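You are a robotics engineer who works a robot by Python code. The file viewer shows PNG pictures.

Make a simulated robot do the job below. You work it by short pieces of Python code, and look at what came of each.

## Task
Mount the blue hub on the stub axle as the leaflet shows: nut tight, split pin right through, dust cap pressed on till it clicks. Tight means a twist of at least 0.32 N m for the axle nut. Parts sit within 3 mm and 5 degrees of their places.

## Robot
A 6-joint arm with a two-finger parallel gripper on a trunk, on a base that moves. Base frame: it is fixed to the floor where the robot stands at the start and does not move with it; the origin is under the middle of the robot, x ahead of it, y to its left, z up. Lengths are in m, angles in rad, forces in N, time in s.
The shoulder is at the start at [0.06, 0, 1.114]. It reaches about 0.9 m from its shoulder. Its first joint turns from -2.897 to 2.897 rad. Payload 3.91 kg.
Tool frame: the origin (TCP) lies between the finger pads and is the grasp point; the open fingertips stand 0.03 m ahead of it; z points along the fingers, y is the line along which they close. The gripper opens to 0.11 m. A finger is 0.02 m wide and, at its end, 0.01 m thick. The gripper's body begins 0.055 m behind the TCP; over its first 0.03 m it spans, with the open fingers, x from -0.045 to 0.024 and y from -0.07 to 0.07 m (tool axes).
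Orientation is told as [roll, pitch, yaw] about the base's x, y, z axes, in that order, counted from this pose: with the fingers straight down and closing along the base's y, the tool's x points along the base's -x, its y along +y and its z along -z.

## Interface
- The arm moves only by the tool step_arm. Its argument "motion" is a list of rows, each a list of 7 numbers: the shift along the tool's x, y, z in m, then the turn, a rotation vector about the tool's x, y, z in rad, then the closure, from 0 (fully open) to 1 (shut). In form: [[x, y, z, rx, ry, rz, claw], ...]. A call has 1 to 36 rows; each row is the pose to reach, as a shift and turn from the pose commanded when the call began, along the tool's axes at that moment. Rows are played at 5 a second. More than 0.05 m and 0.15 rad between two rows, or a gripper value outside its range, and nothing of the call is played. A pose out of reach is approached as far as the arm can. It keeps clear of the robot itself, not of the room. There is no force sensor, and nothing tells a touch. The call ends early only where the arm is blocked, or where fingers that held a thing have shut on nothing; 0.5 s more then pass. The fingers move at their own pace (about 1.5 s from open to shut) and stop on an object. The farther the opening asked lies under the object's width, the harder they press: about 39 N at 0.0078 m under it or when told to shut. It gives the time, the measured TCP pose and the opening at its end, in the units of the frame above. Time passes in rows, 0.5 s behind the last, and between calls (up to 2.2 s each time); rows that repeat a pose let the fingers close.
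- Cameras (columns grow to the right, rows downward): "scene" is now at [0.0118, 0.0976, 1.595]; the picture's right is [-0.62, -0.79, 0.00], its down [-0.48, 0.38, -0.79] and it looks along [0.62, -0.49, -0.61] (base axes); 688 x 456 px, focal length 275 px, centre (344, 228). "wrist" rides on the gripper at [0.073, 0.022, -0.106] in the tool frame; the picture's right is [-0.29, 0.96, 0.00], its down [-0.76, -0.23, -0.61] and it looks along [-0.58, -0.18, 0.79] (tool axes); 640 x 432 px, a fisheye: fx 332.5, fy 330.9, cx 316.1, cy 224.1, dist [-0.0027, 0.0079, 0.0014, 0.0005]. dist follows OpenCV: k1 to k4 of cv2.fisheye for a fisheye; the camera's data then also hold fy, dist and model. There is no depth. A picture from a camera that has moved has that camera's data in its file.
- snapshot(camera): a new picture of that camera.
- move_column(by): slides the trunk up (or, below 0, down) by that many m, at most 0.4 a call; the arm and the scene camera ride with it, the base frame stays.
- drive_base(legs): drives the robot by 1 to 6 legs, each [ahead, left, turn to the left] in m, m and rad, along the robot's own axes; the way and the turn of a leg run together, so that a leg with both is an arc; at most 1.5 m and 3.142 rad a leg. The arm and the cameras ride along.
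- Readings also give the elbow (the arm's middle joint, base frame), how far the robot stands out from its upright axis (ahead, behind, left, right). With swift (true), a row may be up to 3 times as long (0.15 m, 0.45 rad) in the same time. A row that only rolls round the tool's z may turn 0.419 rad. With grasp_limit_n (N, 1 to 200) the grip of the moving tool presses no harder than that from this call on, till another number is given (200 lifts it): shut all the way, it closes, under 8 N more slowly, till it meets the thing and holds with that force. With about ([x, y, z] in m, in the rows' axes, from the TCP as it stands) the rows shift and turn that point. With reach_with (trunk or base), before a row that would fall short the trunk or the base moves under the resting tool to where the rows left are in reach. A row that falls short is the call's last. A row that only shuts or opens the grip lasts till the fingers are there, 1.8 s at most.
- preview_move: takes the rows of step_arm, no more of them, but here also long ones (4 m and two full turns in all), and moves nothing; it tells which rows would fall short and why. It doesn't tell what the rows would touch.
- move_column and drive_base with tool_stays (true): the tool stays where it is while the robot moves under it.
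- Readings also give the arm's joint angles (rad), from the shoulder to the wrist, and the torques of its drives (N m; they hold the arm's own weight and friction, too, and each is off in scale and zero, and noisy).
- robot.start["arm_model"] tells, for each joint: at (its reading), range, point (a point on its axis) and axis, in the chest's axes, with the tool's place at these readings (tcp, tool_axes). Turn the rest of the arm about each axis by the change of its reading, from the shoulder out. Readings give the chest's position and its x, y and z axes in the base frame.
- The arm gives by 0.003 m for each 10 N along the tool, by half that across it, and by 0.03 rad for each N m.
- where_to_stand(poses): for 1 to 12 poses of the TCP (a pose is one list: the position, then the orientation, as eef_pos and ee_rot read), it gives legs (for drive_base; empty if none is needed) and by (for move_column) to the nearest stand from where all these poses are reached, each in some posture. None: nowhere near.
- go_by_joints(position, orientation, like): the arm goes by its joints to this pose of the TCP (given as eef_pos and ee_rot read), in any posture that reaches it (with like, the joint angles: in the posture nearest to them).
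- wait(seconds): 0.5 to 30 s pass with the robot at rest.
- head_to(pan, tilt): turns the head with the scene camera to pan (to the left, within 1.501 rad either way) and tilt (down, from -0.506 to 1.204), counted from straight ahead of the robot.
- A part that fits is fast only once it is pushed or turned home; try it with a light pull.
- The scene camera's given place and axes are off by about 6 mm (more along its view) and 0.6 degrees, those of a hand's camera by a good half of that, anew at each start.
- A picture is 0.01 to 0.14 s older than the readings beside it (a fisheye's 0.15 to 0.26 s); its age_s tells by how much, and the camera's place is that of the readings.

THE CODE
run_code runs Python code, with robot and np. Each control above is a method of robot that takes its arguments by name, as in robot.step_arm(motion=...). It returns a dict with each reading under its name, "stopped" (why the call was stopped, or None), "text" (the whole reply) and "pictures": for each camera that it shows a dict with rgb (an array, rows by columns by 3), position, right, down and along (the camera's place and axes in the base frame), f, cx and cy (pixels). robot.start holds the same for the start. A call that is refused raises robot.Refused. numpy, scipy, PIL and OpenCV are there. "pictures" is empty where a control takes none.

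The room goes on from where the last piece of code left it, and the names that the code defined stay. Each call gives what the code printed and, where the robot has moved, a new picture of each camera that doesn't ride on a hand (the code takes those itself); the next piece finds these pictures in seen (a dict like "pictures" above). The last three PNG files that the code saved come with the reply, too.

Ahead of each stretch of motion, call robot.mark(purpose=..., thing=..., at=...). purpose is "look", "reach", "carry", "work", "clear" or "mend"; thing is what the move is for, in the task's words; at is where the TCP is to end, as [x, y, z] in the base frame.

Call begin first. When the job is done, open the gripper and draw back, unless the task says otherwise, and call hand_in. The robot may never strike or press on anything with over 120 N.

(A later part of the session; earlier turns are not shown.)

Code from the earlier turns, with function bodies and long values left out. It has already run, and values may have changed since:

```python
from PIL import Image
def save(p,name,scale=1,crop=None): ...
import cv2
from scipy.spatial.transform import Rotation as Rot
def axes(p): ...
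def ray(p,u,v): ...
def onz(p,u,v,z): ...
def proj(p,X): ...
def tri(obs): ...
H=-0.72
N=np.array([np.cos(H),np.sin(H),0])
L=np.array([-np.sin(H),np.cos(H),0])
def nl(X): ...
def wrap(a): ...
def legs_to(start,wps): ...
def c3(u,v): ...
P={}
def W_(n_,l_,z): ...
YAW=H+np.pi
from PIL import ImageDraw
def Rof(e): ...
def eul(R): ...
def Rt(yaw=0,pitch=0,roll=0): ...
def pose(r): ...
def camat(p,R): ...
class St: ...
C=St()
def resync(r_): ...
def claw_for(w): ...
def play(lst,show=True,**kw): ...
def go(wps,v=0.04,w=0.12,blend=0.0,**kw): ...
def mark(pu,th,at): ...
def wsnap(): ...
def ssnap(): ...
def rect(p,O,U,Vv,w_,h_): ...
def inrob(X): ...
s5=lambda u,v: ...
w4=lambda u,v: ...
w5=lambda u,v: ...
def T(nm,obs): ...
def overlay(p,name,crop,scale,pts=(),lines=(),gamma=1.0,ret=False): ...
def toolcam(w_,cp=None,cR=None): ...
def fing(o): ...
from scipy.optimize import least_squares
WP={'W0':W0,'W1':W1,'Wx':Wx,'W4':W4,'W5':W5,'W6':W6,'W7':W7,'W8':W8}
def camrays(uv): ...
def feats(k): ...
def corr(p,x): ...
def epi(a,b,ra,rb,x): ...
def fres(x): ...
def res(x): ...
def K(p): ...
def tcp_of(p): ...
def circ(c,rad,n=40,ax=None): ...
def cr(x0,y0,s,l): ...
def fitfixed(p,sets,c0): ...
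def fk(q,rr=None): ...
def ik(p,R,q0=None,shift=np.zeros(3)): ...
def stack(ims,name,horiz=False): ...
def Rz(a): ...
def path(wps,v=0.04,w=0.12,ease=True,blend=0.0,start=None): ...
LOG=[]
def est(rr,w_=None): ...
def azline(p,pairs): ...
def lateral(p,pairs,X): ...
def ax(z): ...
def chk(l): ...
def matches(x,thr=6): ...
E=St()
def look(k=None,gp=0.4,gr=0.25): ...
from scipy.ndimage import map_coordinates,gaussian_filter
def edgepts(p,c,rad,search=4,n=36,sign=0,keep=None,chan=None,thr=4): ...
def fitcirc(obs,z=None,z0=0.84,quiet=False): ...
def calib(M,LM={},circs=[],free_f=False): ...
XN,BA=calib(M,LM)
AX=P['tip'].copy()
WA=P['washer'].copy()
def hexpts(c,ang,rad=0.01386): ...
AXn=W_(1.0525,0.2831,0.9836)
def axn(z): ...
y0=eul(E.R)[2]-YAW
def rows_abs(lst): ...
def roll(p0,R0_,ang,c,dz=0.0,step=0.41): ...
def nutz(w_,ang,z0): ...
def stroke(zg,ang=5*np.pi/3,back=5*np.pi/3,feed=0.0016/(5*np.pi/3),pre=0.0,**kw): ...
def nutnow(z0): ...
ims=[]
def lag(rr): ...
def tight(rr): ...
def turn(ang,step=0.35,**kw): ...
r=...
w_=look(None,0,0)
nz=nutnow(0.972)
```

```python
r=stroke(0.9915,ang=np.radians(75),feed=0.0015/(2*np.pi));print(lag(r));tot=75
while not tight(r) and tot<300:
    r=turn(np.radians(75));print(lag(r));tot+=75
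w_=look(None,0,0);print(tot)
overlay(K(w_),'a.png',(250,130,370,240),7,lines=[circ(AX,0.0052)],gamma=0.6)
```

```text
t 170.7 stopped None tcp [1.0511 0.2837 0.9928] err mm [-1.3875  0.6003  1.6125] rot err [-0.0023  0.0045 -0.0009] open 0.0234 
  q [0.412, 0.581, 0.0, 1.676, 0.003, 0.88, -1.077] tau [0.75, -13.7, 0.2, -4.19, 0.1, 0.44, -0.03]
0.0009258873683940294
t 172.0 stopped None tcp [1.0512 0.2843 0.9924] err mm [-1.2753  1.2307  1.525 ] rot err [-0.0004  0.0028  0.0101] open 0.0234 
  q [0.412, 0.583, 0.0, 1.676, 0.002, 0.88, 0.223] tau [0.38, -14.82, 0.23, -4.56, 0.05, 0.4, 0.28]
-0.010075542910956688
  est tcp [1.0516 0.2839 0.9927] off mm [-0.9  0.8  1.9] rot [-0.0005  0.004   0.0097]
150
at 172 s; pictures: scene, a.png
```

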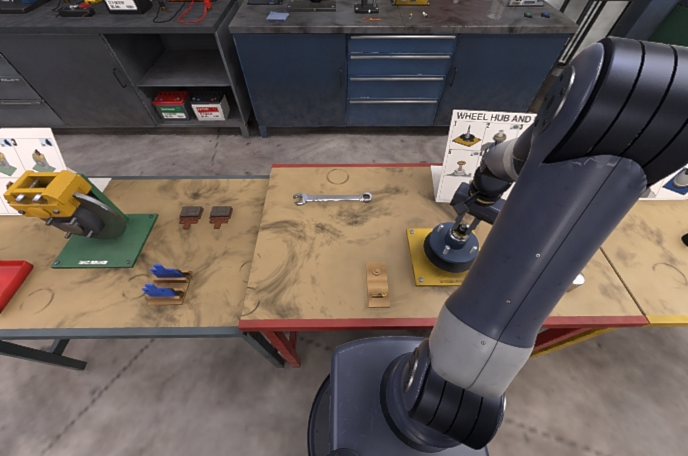

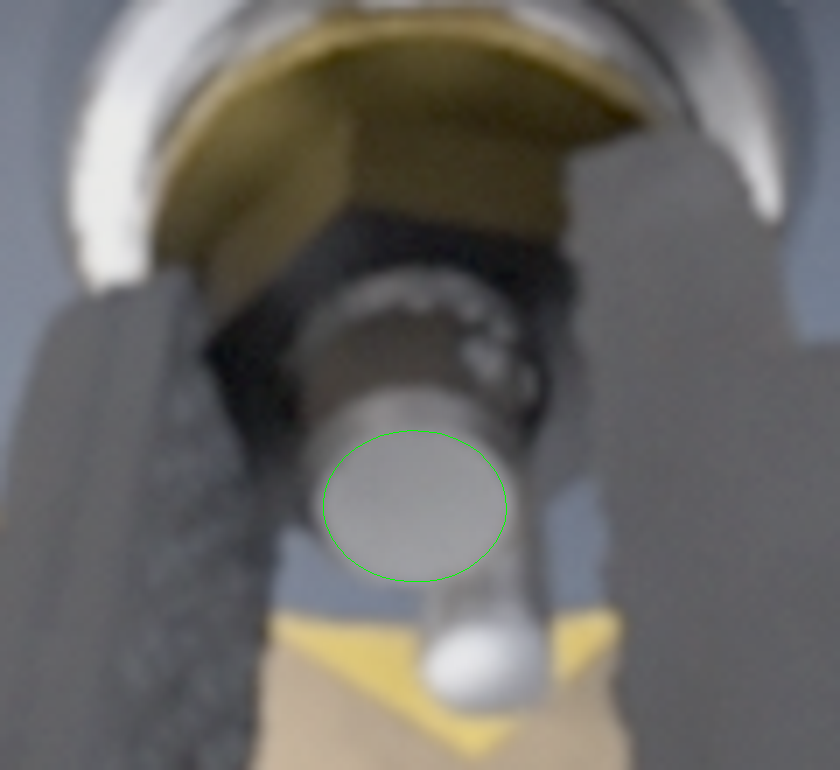

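```python
r=play([(C.p+[0,0,0.001],C.R,1.0),(C.p+[0,0,0.001],C.R@Rz(0.04),1.0),(C.p+[0,0,0.001],C.R@Rz(0.1),1.0)],grasp_limit_n=200);print(lag(r))
for i in range(3):
    t7=r['joint torques'][6]
    if t7>0.55 or r['stopped'] or r['opening']>0.0243: break
    r=play([(C.p,C.R@Rz(0.06),1.0),(C.p,C.R@Rz(0.12),1.0)]);print(lag(r))
w_=look('W50',0,0)
overlay(K(w_),'a.png',(250,130,370,240),7,lines=[circ(AX,0.0052)],gamma=0.6)
```

```text
t 172.9 stopped None tcp [1.0512 0.2843 0.9924] err mm [-1.2753  1.2307  0.525 ] rot err [0.0033 0.0051 0.0091] open 0.0232 
  q [0.41, 0.581, 0.0, 1.676, 0.0, 0.878, 0.323] tau [0.39, -16.27, 0.16, -5.51, 0.17, 0.41, 0.37]
-0.009076521649812527
t 173.5 stopped None tcp [1.0512 0.2843 0.9924] err mm [-1.2753  1.2307  0.525 ] rot err [0.0031 0.004  0.0151] open 0.0231 
  q [0.41, 0.583, 0.0, 1.676, -0.002, 0.878, 0.442] tau [-0.53, -15.85, 0.24, -4.66, 0.55, 0.42, 0.48]
-0.015076016967067177
t 174.3 stopped None tcp [1.0518 0.2843 0.9921] err mm [-0.7109  1.1937  0.225 ] rot err [0.0066 0.0045 0.0131] open 0.0232 
  q [0.41, 0.581, 0.0, 1.677, -0.003, 0.876, 0.564] tau [0.35, -15.35, 0.26, -4.07, 0.57, 1.03, 0.54]
-0.013073479900606222
t 175.0 stopped None tcp [1.0518 0.2844 0.9921] err mm [-0.7016  1.3348  0.225 ] rot err [-0.001   0.004   0.0201] open 0.0232 
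  q [0.412, 0.581, 0.0, 1.677, 0.002, 0.878, 0.672] tau [0.13, -16.34, 0.28, -4.24, 0.56, 0.85, 0.63]
-0.020075521188765717
  est tcp [1.0526 0.2841 0.9931] off mm [0.1 1.  1.2] rot [-0.0004  0.0049  0.0193]
at 175 s; pictures: scene, a.png
```

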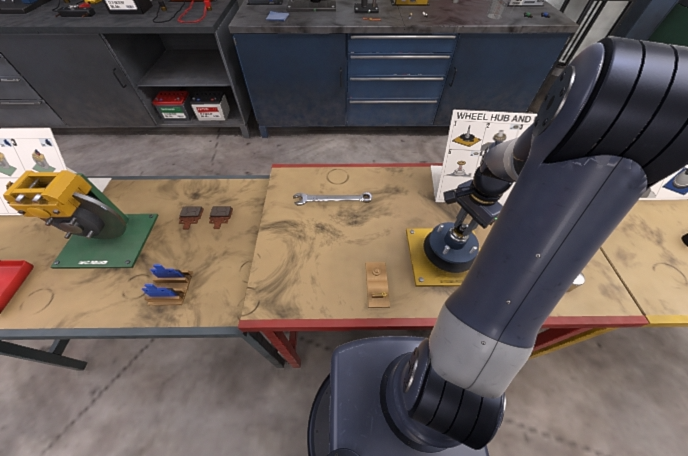

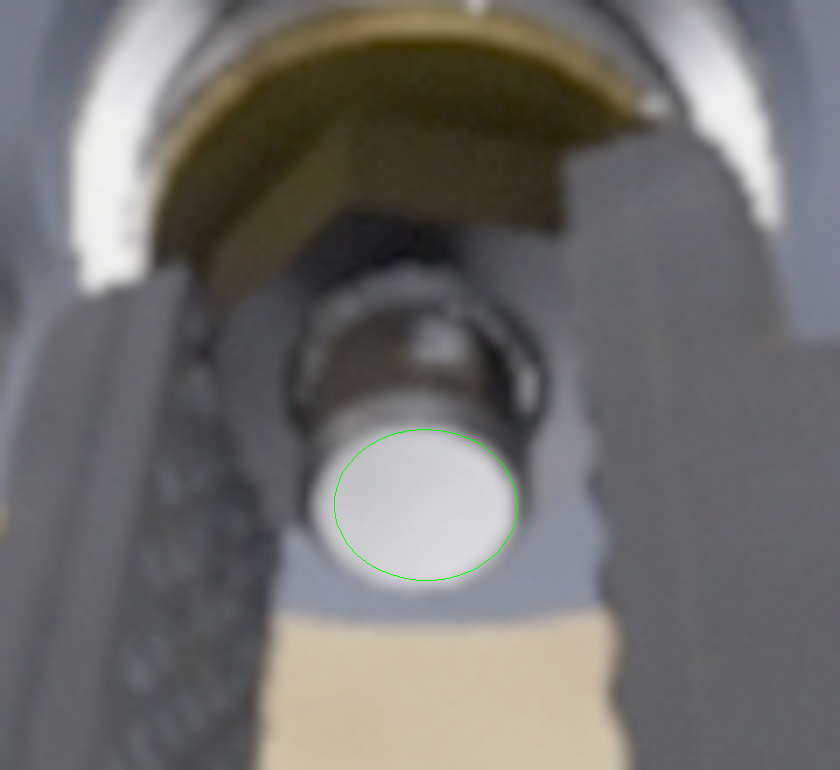

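```python
def shifted(p,uv,X):
    # translate camera sideways so that X projects to uv
    o,d=ray(p,*uv);v=X-o;c=dict(p);c['position']=p['position']+(v-d*(v@d));return c
def unwrap(p,a0,a1,rad=0.0065,z0=0.966,z1=0.986,s=22000):
    w_=int(np.radians(a1-a0)*rad*s);h_=int((z1-z0)*s)
    a,z=np.meshgrid(np.radians(np.linspace(a0,a1,w_))+H,np.linspace(z1,z0,h_))
    X=np.c_[AX[0]+rad*np.cos(a.ravel()),AX[1]+rad*np.sin(a.ravel()),z.ravel()];q=proj(p,X).astype(np.float32)-0.5
    im=cv2.remap(p['rgb'],q[:,0].reshape(h_,w_),q[:,1].reshape(h_,w_),cv2.INTER_CUBIC)
    im=Image.fromarray((255*np.clip(im/170.,0,1)**0.7).astype(np.uint8));d=ImageDraw.Draw(im)
    for zz in np.arange(0.968,0.985,0.002): y=(z1-zz)*s;d.line([0,y,12,y],fill='red');d.text((14,y-5),'%.3f'%zz,fill='red')
    for aa in range(a0,a1+1,30): x=(aa-a0)/(a1-a0)*w_;d.line([x,0,x,14],fill='red');d.line([x,h_-14,x,h_],fill='red');d.text((x+2,2),str(aa),fill='red')
    return im
k_,rr_,w0_=LOG[-2];pe,Re=W_(1.0516,0.2839,0.9927),tcp_of(w0_)[1];W49b=camat(pe,Re);W49b['rgb']=w0_['rgb']
V={'W31':shifted(K(WP['W31']),(260+485/10,135+645/10),AX),'W50':shifted(K(WP['W50']),(250+418/7,130+508/7),AX),'W49b':shifted(K(W49b),(250+415/7,130+508/7),AX),'W14':BA['W14'],'W15':BA['W15'],'W16':BA['W16']}
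for k,p in V.items(): d=nl(p['position']-AX);print(k,np.degrees(np.arctan2(d[1],d[0])),np.degrees(np.arctan2(d[2],np.hypot(d[0],d[1]))))
stack([unwrap(V[k],-150,-30) for k in('W31','W50','W49b','W14')],'a.png',True)
stack([unwrap(V[k],30,150) for k in('W15','W16')],'b.png',True)
overlay(BA['W16'],'c.png',(290,222,350,277),18,lines=[circ(np.r_[AX[:2],z],0.0065) for z in(0.9715,0.975,0.9785,0.982)],gamma=0.7)
```

```text
W31 -107.6976004115715 56.3626745519302
W50 -80.10188330352644 55.9907599959991
W49b -54.33693451917876 55.80203526142217
W14 -19.75831550233514 30.820494929407477
W15 13.89053818819186 26.62157782604607
W16 11.764892199055152 3.7160334358043903
at 175 s; pictures: a.png, b.png, c.png
```

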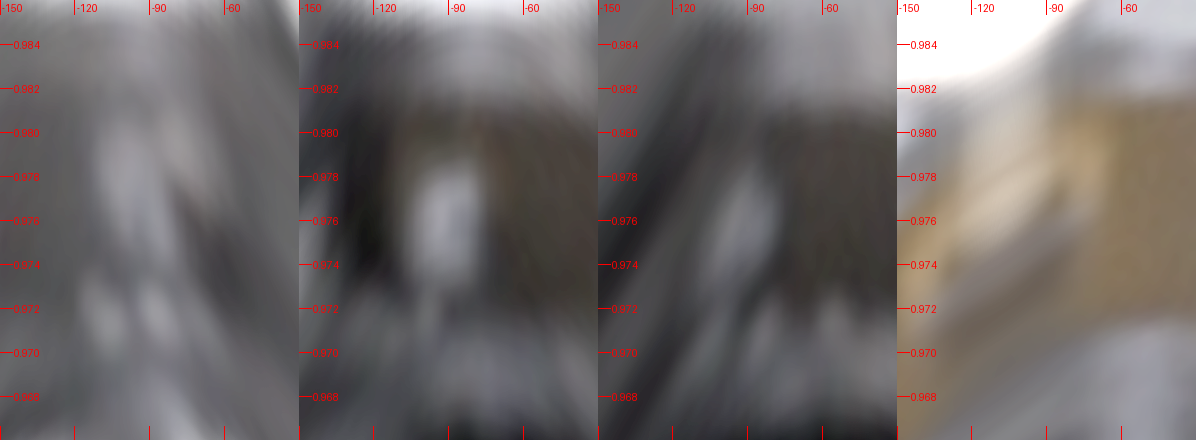

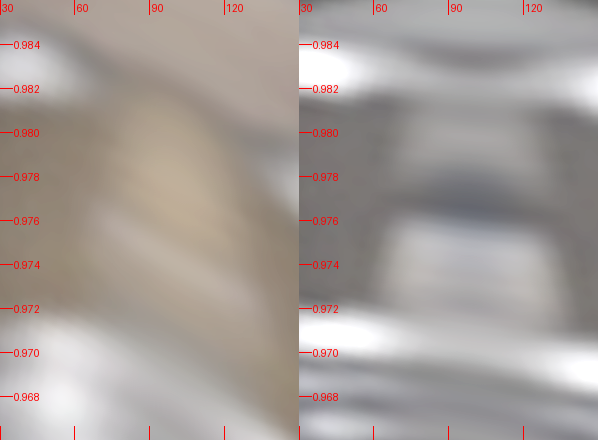

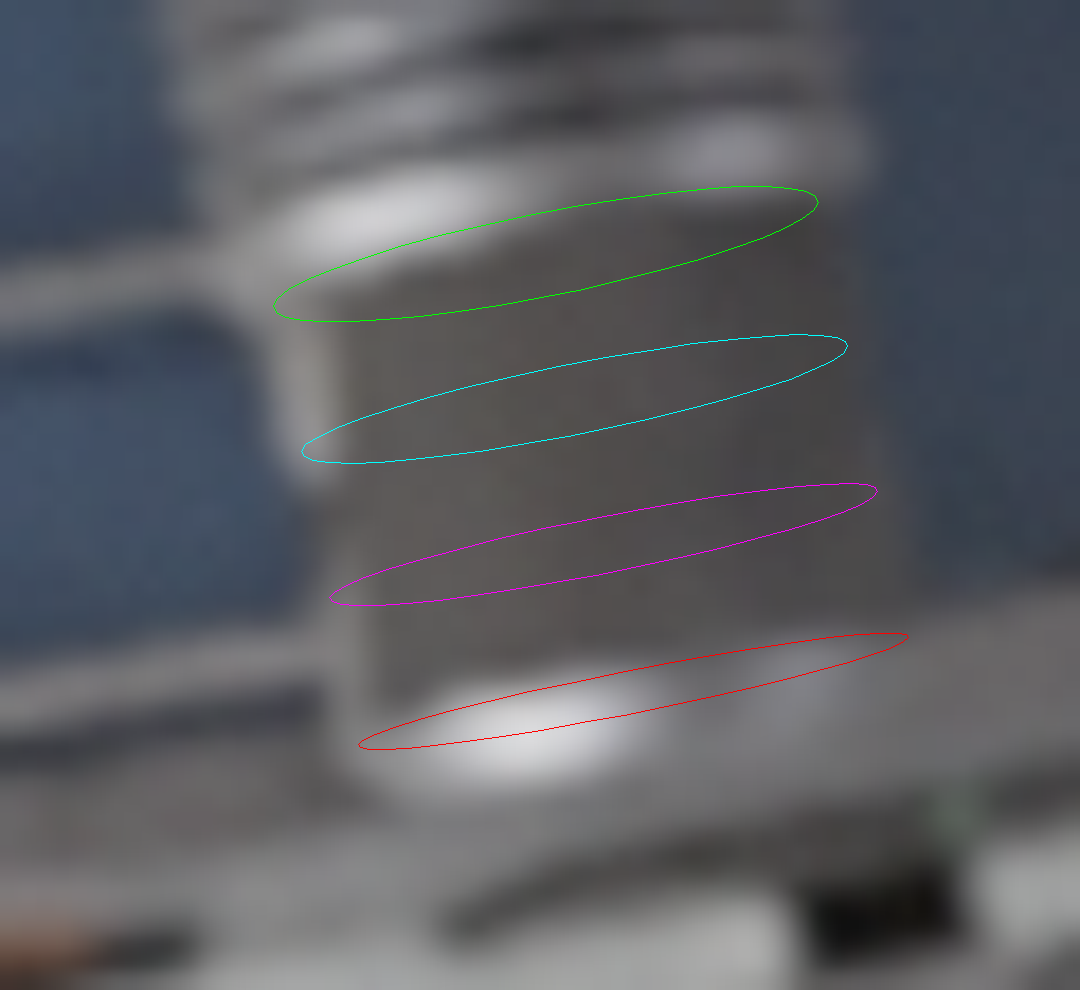

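```python
EYE=P['eye'].copy()
def topview(p,c,z,hw_=0.012,l0=-0.048,l1=0.014,s=16000,gamma=1.0):
    O=np.r_[c[:2],z]-hw_*N+l0*L
    im=Image.fromarray((255*(rect(p,O,(l1-l0)*L,2*hw_*N,int((l1-l0)*s),int(2*hw_*s))/255.)**gamma).astype(np.uint8));d=ImageDraw.Draw(im)
    for x in np.arange(np.ceil(l0*200)/200,l1,0.005): u=(x-l0)*s;d.line([u,0,u,10],fill='red');d.text((u+2,2),'%d'%round(x*1000),fill='red');d.line([u-3,hw_*s,u+3,hw_*s],fill='red');d.line([u,hw_*s-3,u,hw_*s+3],fill='red')
    return im
stack([topview(p,EYE,EYE[2]) for p in(BA['W34'],BA['W35'],K(WP['W38']))],'a.png')
print(nl(EYE),proj(BA['W17'],EYE),proj(BA['W19'],EYE),proj(BA['W22'],EYE),proj(BA['W24'],EYE),proj(K(WP['W47']),EYE),proj(K(WP['W48']),EYE),proj(K(WP['W49']),EYE))
```

```text
[1.1836 0.0785 0.8424] [698.335   -7.4746] [-48.8223  13.5993] [498.0807 -84.9221] [ 566.6665 -106.8642] [ 515.8617 -186.3242] [401.973  285.5469] [198.3243 277.2129]
at 175 s; pictures: a.png
```

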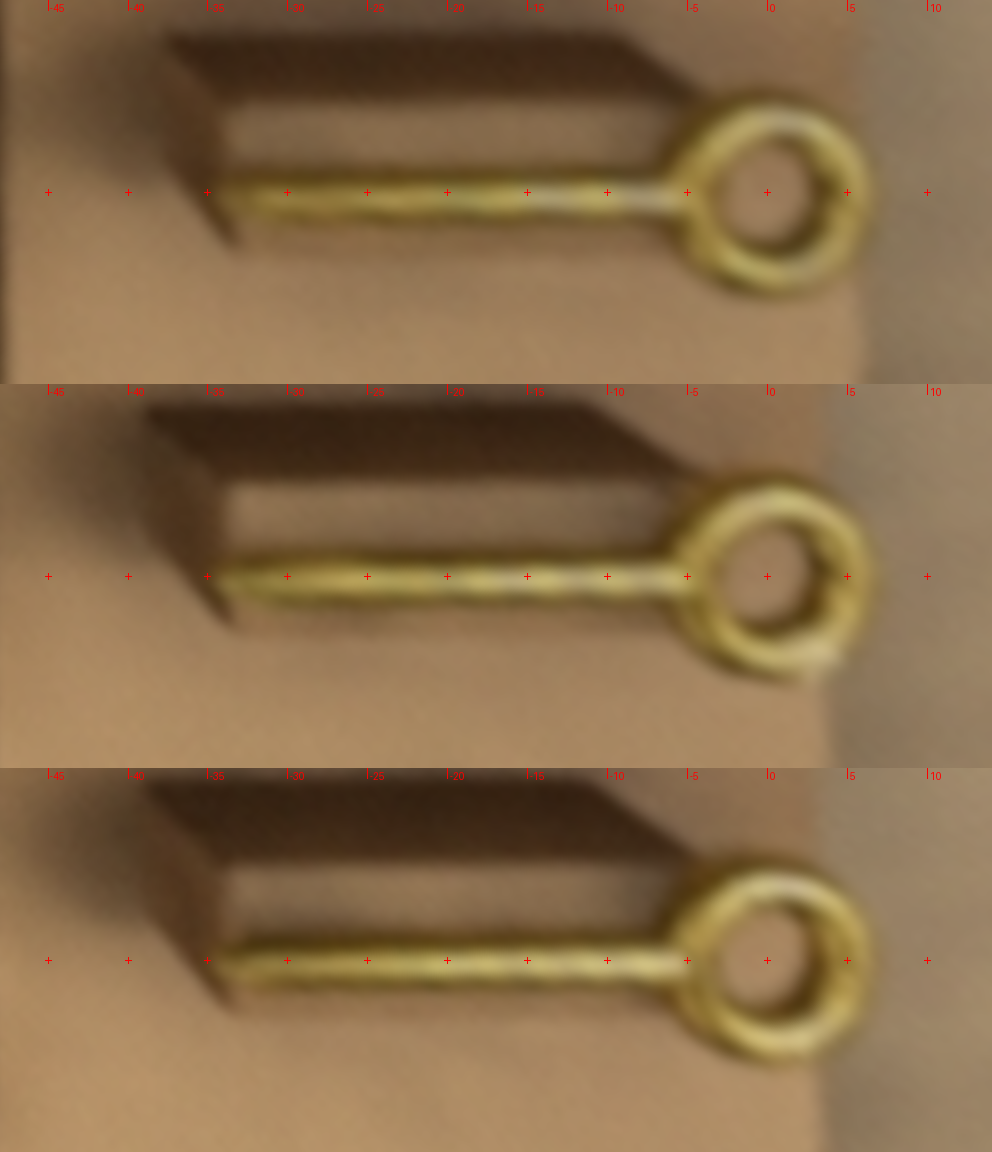

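```python
Rp=Rt(-np.pi/2+0.01)
g=EYE+0.0045*L+[0,0,0.026];print(ik(g,Rp),ik(g+[0,0,0.1],Rp))
print(robot.preview_move(motion=rows_abs([(g+[0,0,0.12],Rp,0.7),(g,Rp,0.7)]))['text'])
mark('clear','axle nut',axn(1.03))
Rr=C.R@Rz(-0.015);b=C.p+[0,0,0.001]
r=play([(b,Rr,1.0),(b,Rr,claw_for(0.034))]+path([(axn(1.026),Rt(-1.3),None)],v=0.025,start=(b,Rr,claw_for(0.034))))
W51=look('W51')
mark('reach','split pin',g)
r=go([(W_(1.10,0.19,1.01),Rp,None),(g+W_(-0.008,0.012,0.075),Rp,claw_for(0.03)),(g+[0,0,0.033],Rp,claw_for(0.028))],v=0.032,blend=0.9)
W52=look('W52')
overlay(K(W51),'a.png',(240,80,380,200),7,pts=[AX],lines=[circ(ax(0.958),0.0188),circ(AX,0.0052)],gamma=0.7)
overlay(K(W52),'b.png',(220,40,520,230),5,pts=[EYE,P['board'],P['board2']],gamma=0.9)
```

```text
(array([-0.142,  0.713,  0.   ,  2.229, -0.005,  0.199,  1.71 ]), 0.0) (array([-0.143,  0.326,  0.   ,  2.218, -0.002,  0.597,  1.707]), 0.0)
every row is in reach
t 177.4 stopped None tcp [1.0529 0.283  1.0268] err mm [ 0.4101 -0.0844  0.8   ] rot err [ 0.0022 -0.0004 -0.0036] open 0.0342 
  q [0.407, 0.518, 0.0, 1.649, -0.002, 0.972, 0.901] tau [-0.11, -14.2, 0.25, -5.77, 0.05, -0.03, 0.05]
  est tcp [1.0527 0.2827 1.0268] off mm [ 0.2 -0.4  0.8] rot [ 0.0023  0.0012 -0.0047]
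t 179.9 stopped None tcp [1.1838 0.0823 0.9017] err mm [ 0.1214 -0.7403  0.3027] rot err [0.002  0.     0.0022] open 0.0282 
  q [-0.136, 0.579, 0.0, 2.236, -0.002, 0.326, 1.7] tau [0.38, -11.73, 0.24, -1.32, 0.12, -0.03, -0.03]
  est tcp [1.1839 0.0829 0.9023] off mm [ 0.3 -0.1  0.9] rot [0.0008 0.0001 0.0008]
at 180 s; pictures: scene, a.png, b.png
```

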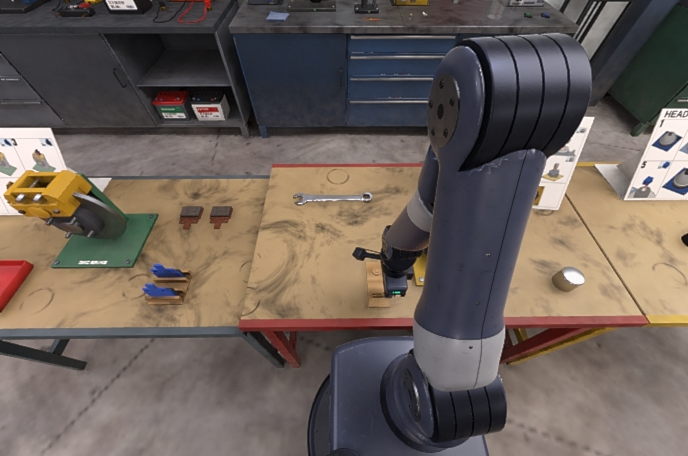

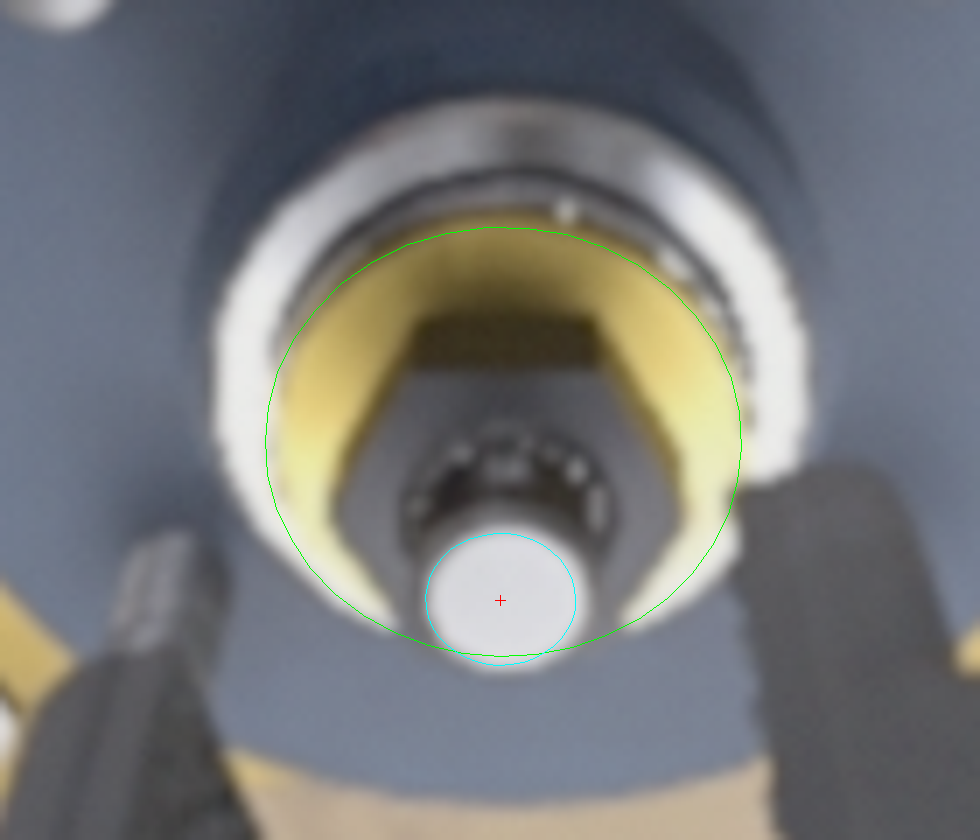

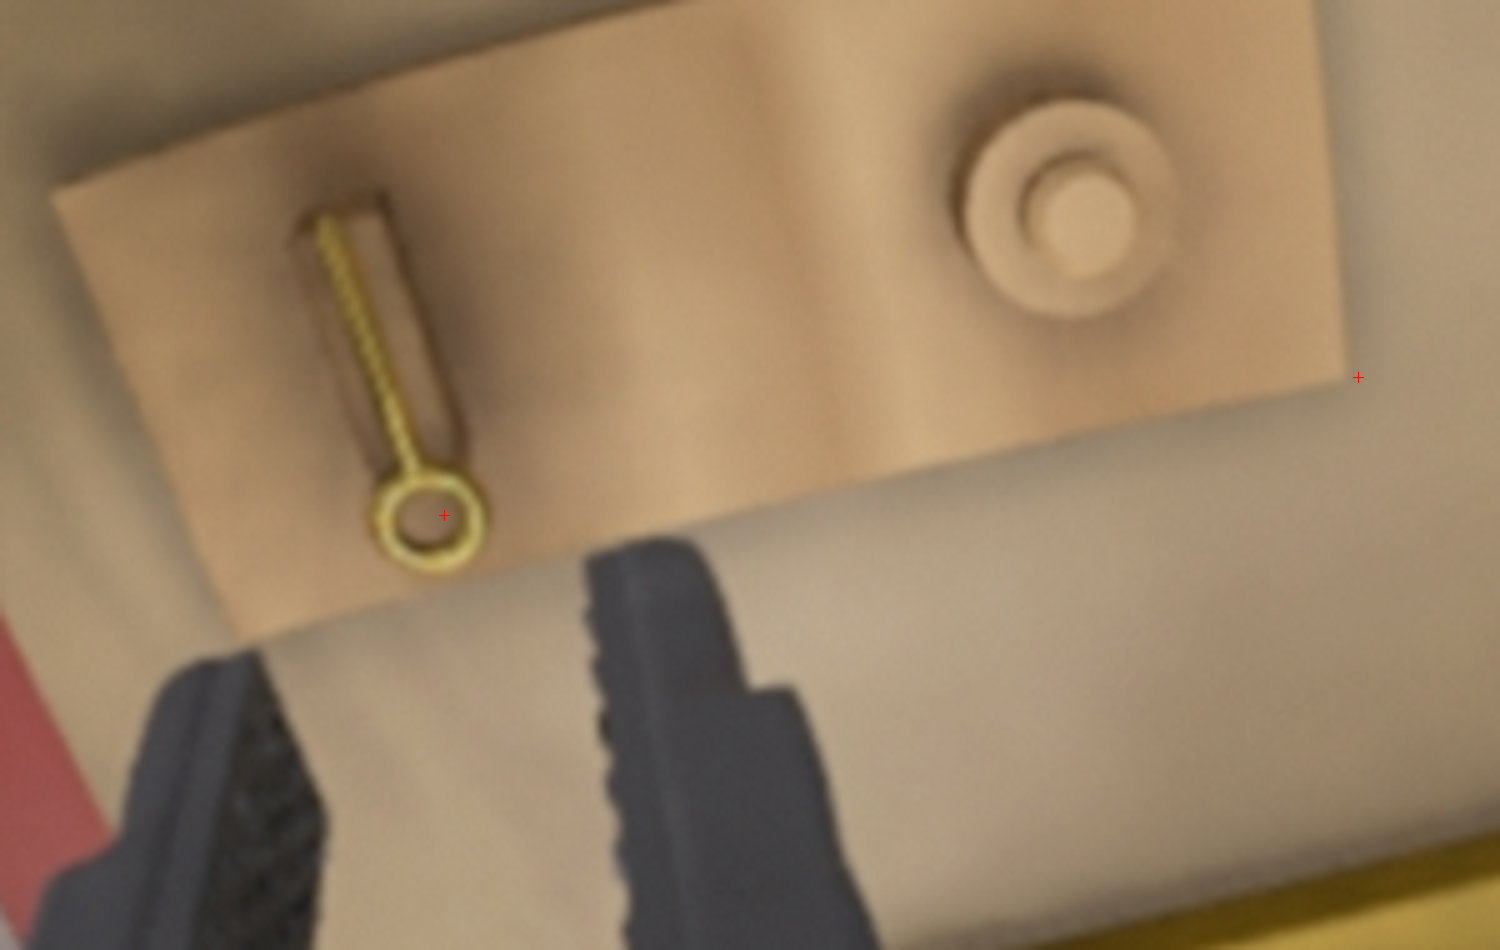

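```python
def lineedge(p,A,B,cen,chan,sign,search=5,n=30,mask=None):
    g_=p['rgb'].astype(float)@np.array(chan,float);lum=gaussian_filter(p['rgb'].astype(float)[:,:,0]-p['rgb'][:,:,2],1)
    X=np.linspace(A,B,n+4)[2:-2];q=proj(p,X);q2=proj(p,X+(B-A)*0.001);c=proj(p,cen);out=[]
    for u,u2 in zip(q,q2):
        if not(8<u[0]<632 and 8<u[1]<300): continue
        t=(u2-u)/np.linalg.norm(u2-u);d=np.array([t[1],-t[0]]);d*=np.sign(d@(u-c));s_=np.arange(-search,search+.01,0.1)
        co=[u[1]-.5+s_*d[1],u[0]-.5+s_*d[0]]
        if map_coordinates(lum,co,order=1).min()<18: continue
        if mask and mask(u): continue
        gr=sign*np.gradient(gaussian_filter(map_coordinates(g_,co,order=1),7,mode='nearest'))*10;i=np.argmax(gr)
        if 3<i<len(s_)-4 and gr[i]>2: out.append(u+s_[i]*d)
    return np.array(out).reshape(-1,2)
def board(x):
    a=x[2];U_=np.cos(a)*N+np.sin(a)*L;V_=-np.sin(a)*N+np.cos(a)*L;c=W_(x[0],x[1],x[5])
    return c,U_,V_
xb0=np.array([1.1443,0.0643,0.011,0.139,0.060,0.8262])
def fitboard(cams,sig):
    c,U_,V_=board(xb0);co=[c+sx*xb0[3]/2*U_+sy*xb0[4]/2*V_ for sx,sy in((1,-1),(1,1),(-1,1),(-1,-1))];ED=[]
    for j,p in enumerate(cams):
        ey=proj(p,EYE);wa=proj(p,WA)
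        for i in range(4):
            e=lineedge(p,co[i],co[(i+1)%4],c,(1,0,0),-1,mask=lambda u:np.linalg.norm(u-ey)<22 or np.linalg.norm(u-wa)<48 and i==1)
            if len(e): ED.append((j,i,camrays(e)))
    def mk(x):
        out=[]
        for j,p in enumerate(cams):
            d=x[6+6*j:12+6*j];A=Rot.from_rotvec(d[3:]).as_matrix()@axes(p);q=dict(p);q.update(position=p['position']+d[:3],right=A[:,0],down=A[:,1],along=A[:,2]);out.append(q)
        return out
    def ed(x):
        c,U_,V_=board(x);cs=mk(x);out=[]
        for j,i,rr in ED:
            d=rr@axes(cs[j]).T;o=cs[j]['position'];Q=o+d*((c[2]-o[2])/d[:,2])[:,None]-c
            out.append([Q@U_-x[3]/2,Q@V_-x[4]/2,-Q@U_-x[3]/2,-Q@V_-x[4]/2][i])
        return out
    def f(x):
        e=np.concatenate(ed(x))/0.0003;d=x[6:].reshape(-1,6)
        return np.r_[np.sign(e)*np.sqrt(np.log1p(e*e)),(x[5]-0.8262)/0.0006,(d[:,:3]/np.array(sig)[:,None]).ravel(),d[:,3:].ravel()/0.0015]
    o=least_squares(f,np.r_[xb0,np.zeros(6*len(cams))],x_scale=0.001);print(o.x[:6],[(j,i,len(e),round(np.median(e)*1000,2)) for (j,i,_),e in zip(ED,ed(o.x))])
    for d in o.x[6:].reshape(-1,6): print((nl(d[:3])*1000).round(1),(nl(d[3:])*1000).round(1))
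    return mk(o.x),o.x[:6]
cs,xb=fitboard([K(WP[k]) for k in('W34','W35','W38','W52')],[0.0015,0.001,0.0005,0.0007])
stack([topview(p,EYE,EYE[2],hw_=0.009,s=20000) for p in cs[1:]],'a.png')
for p in cs: print(nl(p['position']-EYE))
```

```text
[1.1444 0.0639 0.009  0.1381 0.059  0.8261] [(0, 0, 30, np.float64(0.01)), (0, 1, 12, np.float64(0.04)), (0, 2, 12, np.float64(-0.02)), (0, 3, 30, np.float64(0.01)), (1, 0, 30, np.float64(-0.01)), (1, 1, 10, np.float64(0.15)), (1, 2, 9, np.float64(-0.1)), (1, 3, 30, np.float64(0.03)), (2, 0, 30, np.float64(0.01)), (2, 1, 8, np.float64(0.09)), (2, 2, 6, np.float64(0.12)), (2, 3, 30, np.float64(0.0)), (3, 0, 30, np.float64(0.05)), (3, 1, 16, np.float64(-0.13)), (3, 2, 30, np.float64(0.0)), (3, 3, 30, np.float64(-0.06))]
[ 0.3 -0.2  2.4] [ 0.3 -0.5  0.2]
[0.5 0.1 1.3] [-0.3 -0.7 -0.4]
[ 0.4  0.2 -0.5] [-0.3 -0.3 -0.6]
[-1.1 -0.4 -0.1] [0.5 0.7 0.8]
[-0.063  -0.0871  0.1503]
[-0.062  -0.0922  0.1276]
[-0.0629 -0.0884  0.1187]
[-0.0237 -0.0671  0.1599]
at 180 s; pictures: a.png
```

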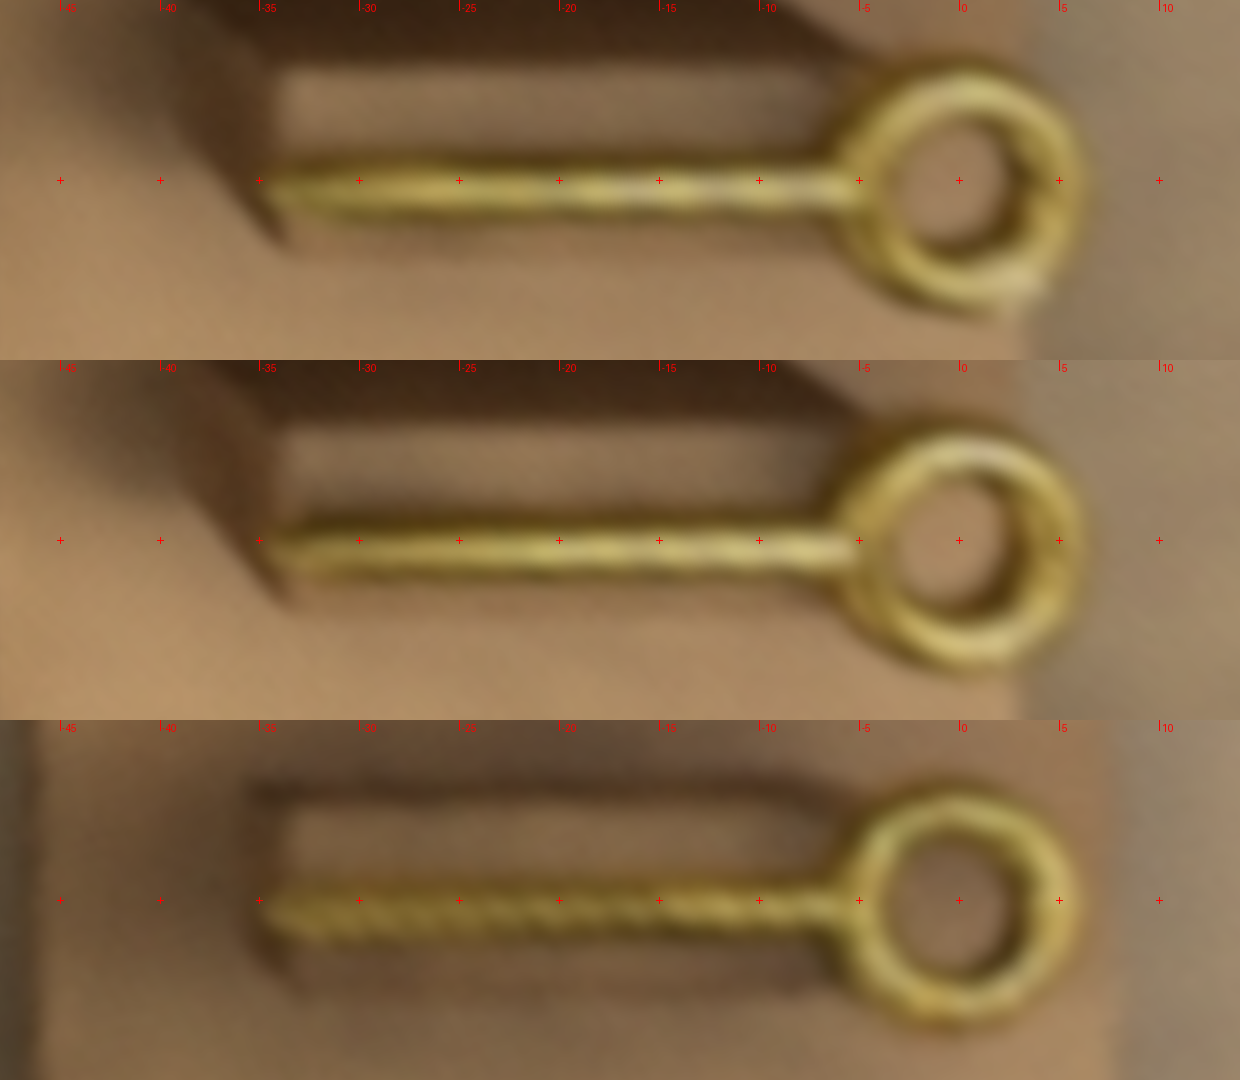

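```python
EYE=W_(1.1839,0.0780,0.8420)
g=EYE+W_(0.0007,0.0047,0.026)
r=go([(g,Rp,claw_for(0.019))],v=0.018)
W53=look('W53')
cs,xb=fitboard([K(WP[k]) for k in('W34','W35','W38','W52','W53')],[0.0015,0.001,0.0005,0.0007,0.0007])
def intool(cam,X):
    t=K(toolcam(cam));return t['position']+axes(t)@axes(cam).T@(X-cam['position'])
print('eye in tool',intool(cs[-1],EYE))
stack([topview(p,EYE,EYE[2],hw_=0.014,s=20000) for p in cs[3:]],'a.png')
```

```text
t 181.2 stopped None tcp [1.1851 0.0817 0.8681] err mm [ 0.463  -1.0135  0.1   ] rot err [ 0.002  -0.002   0.0022] open 0.0183 
  q [-0.14, 0.719, 0.0, 2.227, -0.007, 0.197, 1.707] tau [0.25, -12.95, 0.19, -0.52, 0.0, 0.04, 0.04]
  est tcp [1.1845 0.0822 0.8674] off mm [-0.1 -0.5 -0.6] rot [ 0.0021 -0.0017  0.0018]
[1.1442 0.0639 0.0088 0.1381 0.059  0.8262] [(0, 0, 30, np.float64(0.01)), (0, 1, 13, np.float64(0.04)), (0, 2, 12, np.float64(-0.03)), (0, 3, 30, np.float64(0.01)), (1, 0, 30, np.float64(-0.01)), (1, 1, 10, np.float64(0.14)), (1, 2, 9, np.float64(-0.1)), (1, 3, 30, np.float64(0.03)), (2, 0, 30, np.float64(0.01)), (2, 1, 8, np.float64(0.08)), (2, 2, 6, np.float64(0.1)), (2, 3, 30, np.float64(0.0)), (3, 0, 30, np.float64(0.05)), (3, 1, 16, np.float64(-0.13)), (3, 2, 30, np.float64(-0.0)), (3, 3, 30, np.float64(-0.06)), (4, 0, 22, np.float64(-0.01)), (4, 1, 17, np.float64(0.01)), (4, 2, 30, np.float64(0.0)), (4, 3, 30, np.float64(-0.03))]
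[ 0.1 -0.2  2.4] [ 0.2 -0.4  0.1]
[0.4 0.1 1.4] [-0.3 -0.6 -0.5]
[ 0.3  0.2 -0.4] [-0.2 -0.1 -0.6]
[-1.3 -0.4 -0.1] [0.6 0.9 0.7]
[ 0.5 -0.1 -0.3] [-0.  -0.6  0.4]
eye in tool [0.0042 0.0013 0.0251]
at 181 s; pictures: scene, a.png
```

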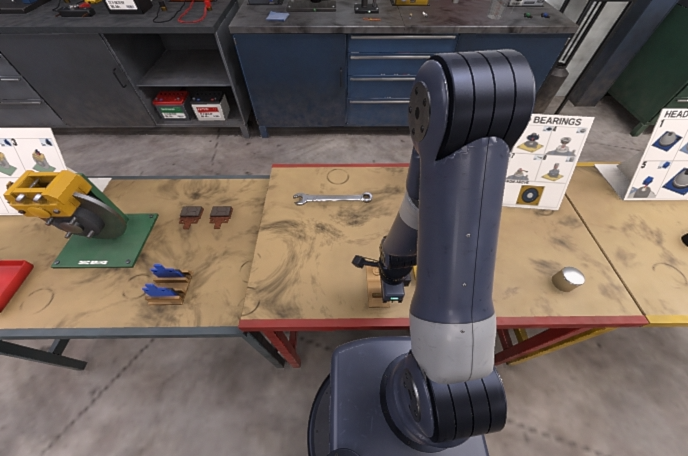

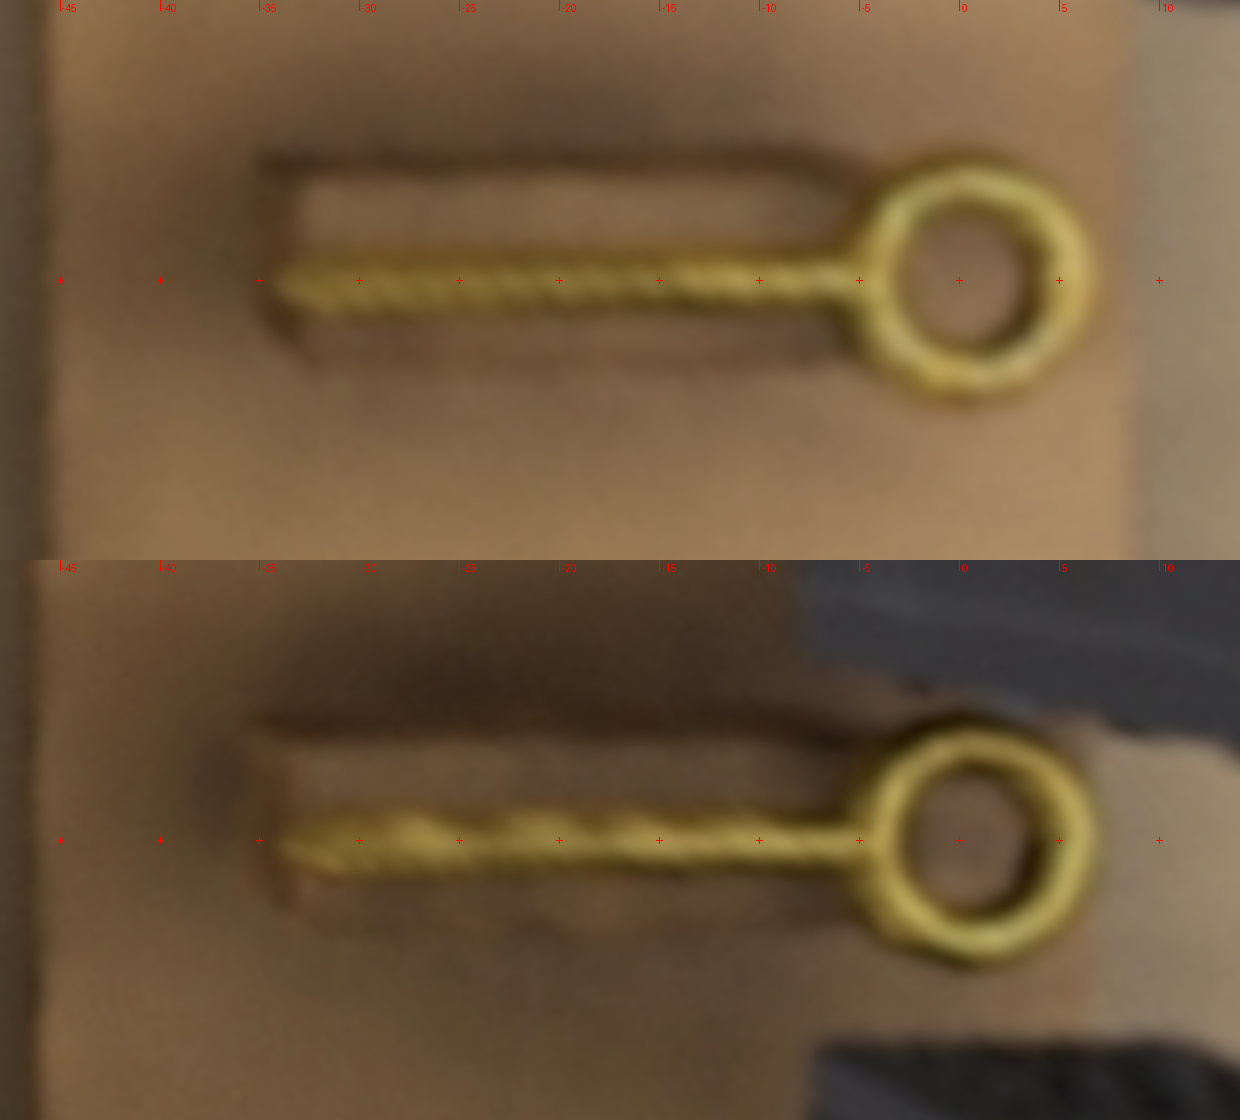

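```python
g=C.p+W_(-0.0013,0.0004,0.0008)
r=play([(g,C.R,C.claw),(g,C.R,1.0)],grasp_limit_n=7)
r=play([(g,C.R,1.0)],grasp_limit_n=200)
W54=look('W54',0.2,0.2)
cs,xb=fitboard([K(WP[k]) for k in('W34','W35','W38','W52','W53','W54')],[0.0015,0.001,0.0005,0.0007,0.0007,0.0006])
print('eye in tool',intool(cs[-1],EYE))
stack([topview(p,EYE,EYE[2],hw_=0.014,s=20000) for p in cs[4:]],'a.png')
```

```text
t 182.1 stopped None tcp [1.1829 0.0849 0.8675] err mm [-0.3311  1.9619 -1.0733] rot err [ 0.0015 -0.0016  0.0007] open 0.0122 
  q [-0.138, 0.716, 0.0, 2.224, -0.012, 0.206, 1.71] tau [0.01, -12.82, 0.2, -0.68, -0.06, 0.01, 0.05]
t 182.8 stopped None tcp [1.183  0.0852 0.8678] err mm [-0.3126  2.2441 -0.7733] rot err [-0.0015 -0.0036  0.0027] open 0.0118 
  q [-0.133, 0.714, 0.0, 2.224, 0.01, 0.208, 1.682] tau [0.61, -12.82, 0.18, -0.71, 0.13, 0.09, -0.01]
  est tcp [1.1835 0.0836 0.8684] off mm [ 0.3  0.7 -0.2] rot [-0.0022 -0.0039  0.0026]
[1.144  0.064  0.0092 0.138  0.059  0.8263] [(0, 0, 30, np.float64(0.01)), (0, 1, 13, np.float64(0.05)), (0, 2, 12, np.float64(-0.03)), (0, 3, 30, np.float64(0.02)), (1, 0, 30, np.float64(-0.01)), (1, 1, 10, np.float64(0.15)), (1, 2, 9, np.float64(-0.1)), (1, 3, 30, np.float64(0.04)), (2, 0, 30, np.float64(0.01)), (2, 1, 8, np.float64(0.09)), (2, 2, 6, np.float64(0.1)), (2, 3, 30, np.float64(0.01)), (3, 0, 30, np.float64(0.05)), (3, 1, 16, np.float64(-0.12)), (3, 2, 30, np.float64(-0.0)), (3, 3, 30, np.float64(-0.06)), (4, 0, 22, np.float64(-0.02)), (4, 1, 17, np.float64(0.02)), (4, 2, 30, np.float64(0.0)), (4, 3, 30, np.float64(-0.03)), (5, 0, 28, np.float64(0.01)), (5, 1, 18, np.float64(-0.02)), (5, 2, 30, np.float64(0.0)), (5, 3, 30, np.float64(-0.04))]
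[ 0.  -0.   2.3] [ 0.2 -0.4  0.3]
[0.3 0.2 1.3] [-0.3 -0.7 -0.3]
[ 0.2  0.4 -0.5] [-0.2  0.  -0.4]
[-1.4 -0.3 -0.2] [0.6 0.9 0.9]
[ 0.4  0.  -0.4] [-0.  -0.6  0.6]
[ 0.4 -0.4  0.2] [-0.1 -0.3 -1.1]
eye in tool [0.0051 0.0003 0.0266]
at 183 s; pictures: scene, a.png
```

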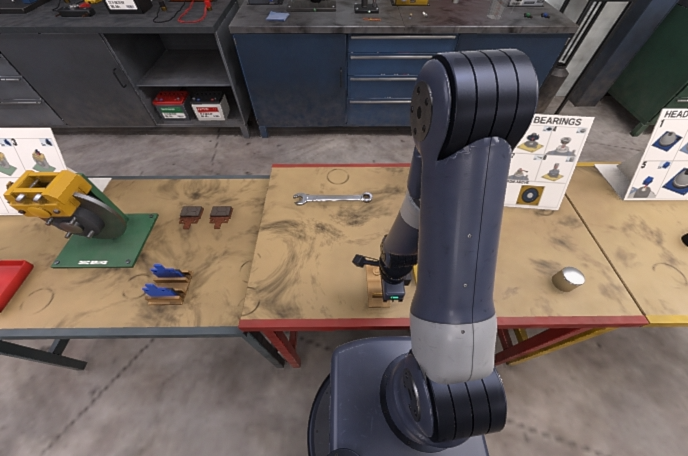

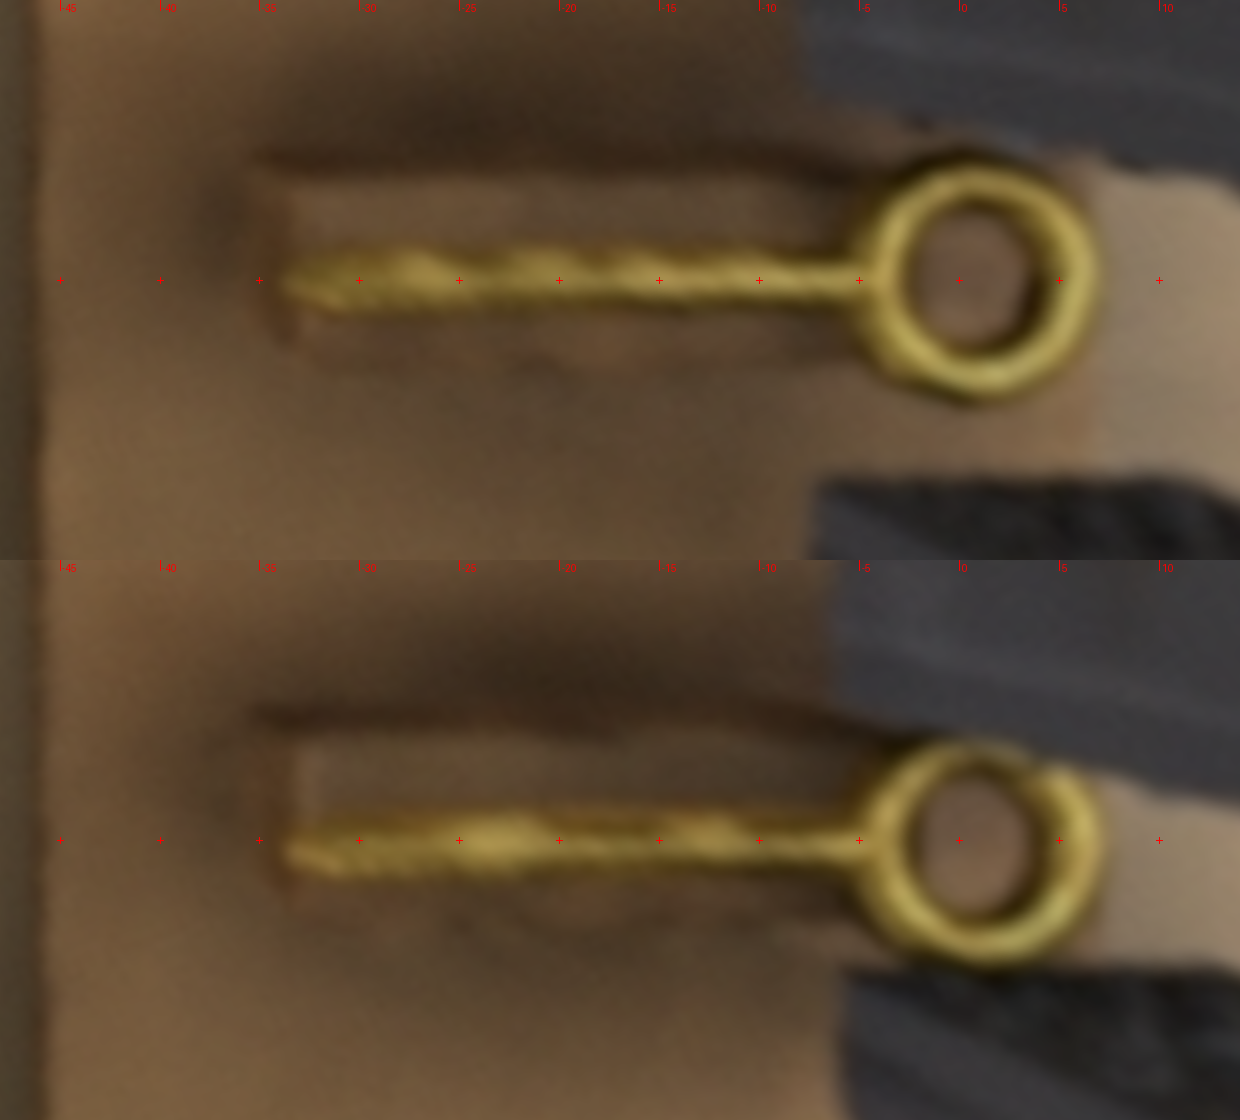

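```python
he=intool(cs[-1],EYE+W_(0.0002,0.0008,0));ht=intool(cs[-1],EYE+W_(0.0006,-0.0339,0));print(he,ht)
PD=np.cos(0.010)*L-np.sin(0.010)*N   # hole axis, towards the entry side
ZH=0.9762
def pinpose(s_,z=ZH): return np.r_[AXn[:2],z]+s_*PD-Rp@ht
mark('carry','split pin',pinpose(0.011))
r=go([(C.p+[0,0,0.05],Rp,None),(W_(1.15,0.22,0.99),Rp,None),(W_(1.10,0.34,1.008),Rp,None),(pinpose(0.026,ZH+0.001),Rp,None),(pinpose(0.014),Rp,None)],v=0.033,blend=0.6)
W55=look('W55');print('tip',nl(E.p+E.R@ht),nl(E.R@(ht-he)))
overlay(K(W55),'b.png',(220,20,380,200),6,pts=[AX,E.p+E.R@ht,E.p+E.R@he],lines=[circ(ax(0.958),0.0188),circ(AX,0.0052)],gamma=0.8)
```

```text
[0.0043 0.0001 0.0266] [0.039  0.0001 0.0267]
t 185.8 stopped None tcp [1.0515 0.3387 1.0025] err mm [-0.6549  2.5428 -0.3728] rot err [-0.003  -0.      0.0042] open 0.0118 
  q [0.524, 0.618, 0.0, 1.576, 0.003, 0.948, 1.033] tau [0.68, -16.41, 0.2, -5.09, 0.14, -0.06, -0.03]
  est tcp [1.0515 0.3383 1.0025] off mm [-0.6  2.2 -0.4] rot [-0.0033  0.0011  0.0029]
tip [1.0518 0.2992 0.9759] [ 0.0004 -0.0347  0.0001]
at 186 s; pictures: scene, b.png
```

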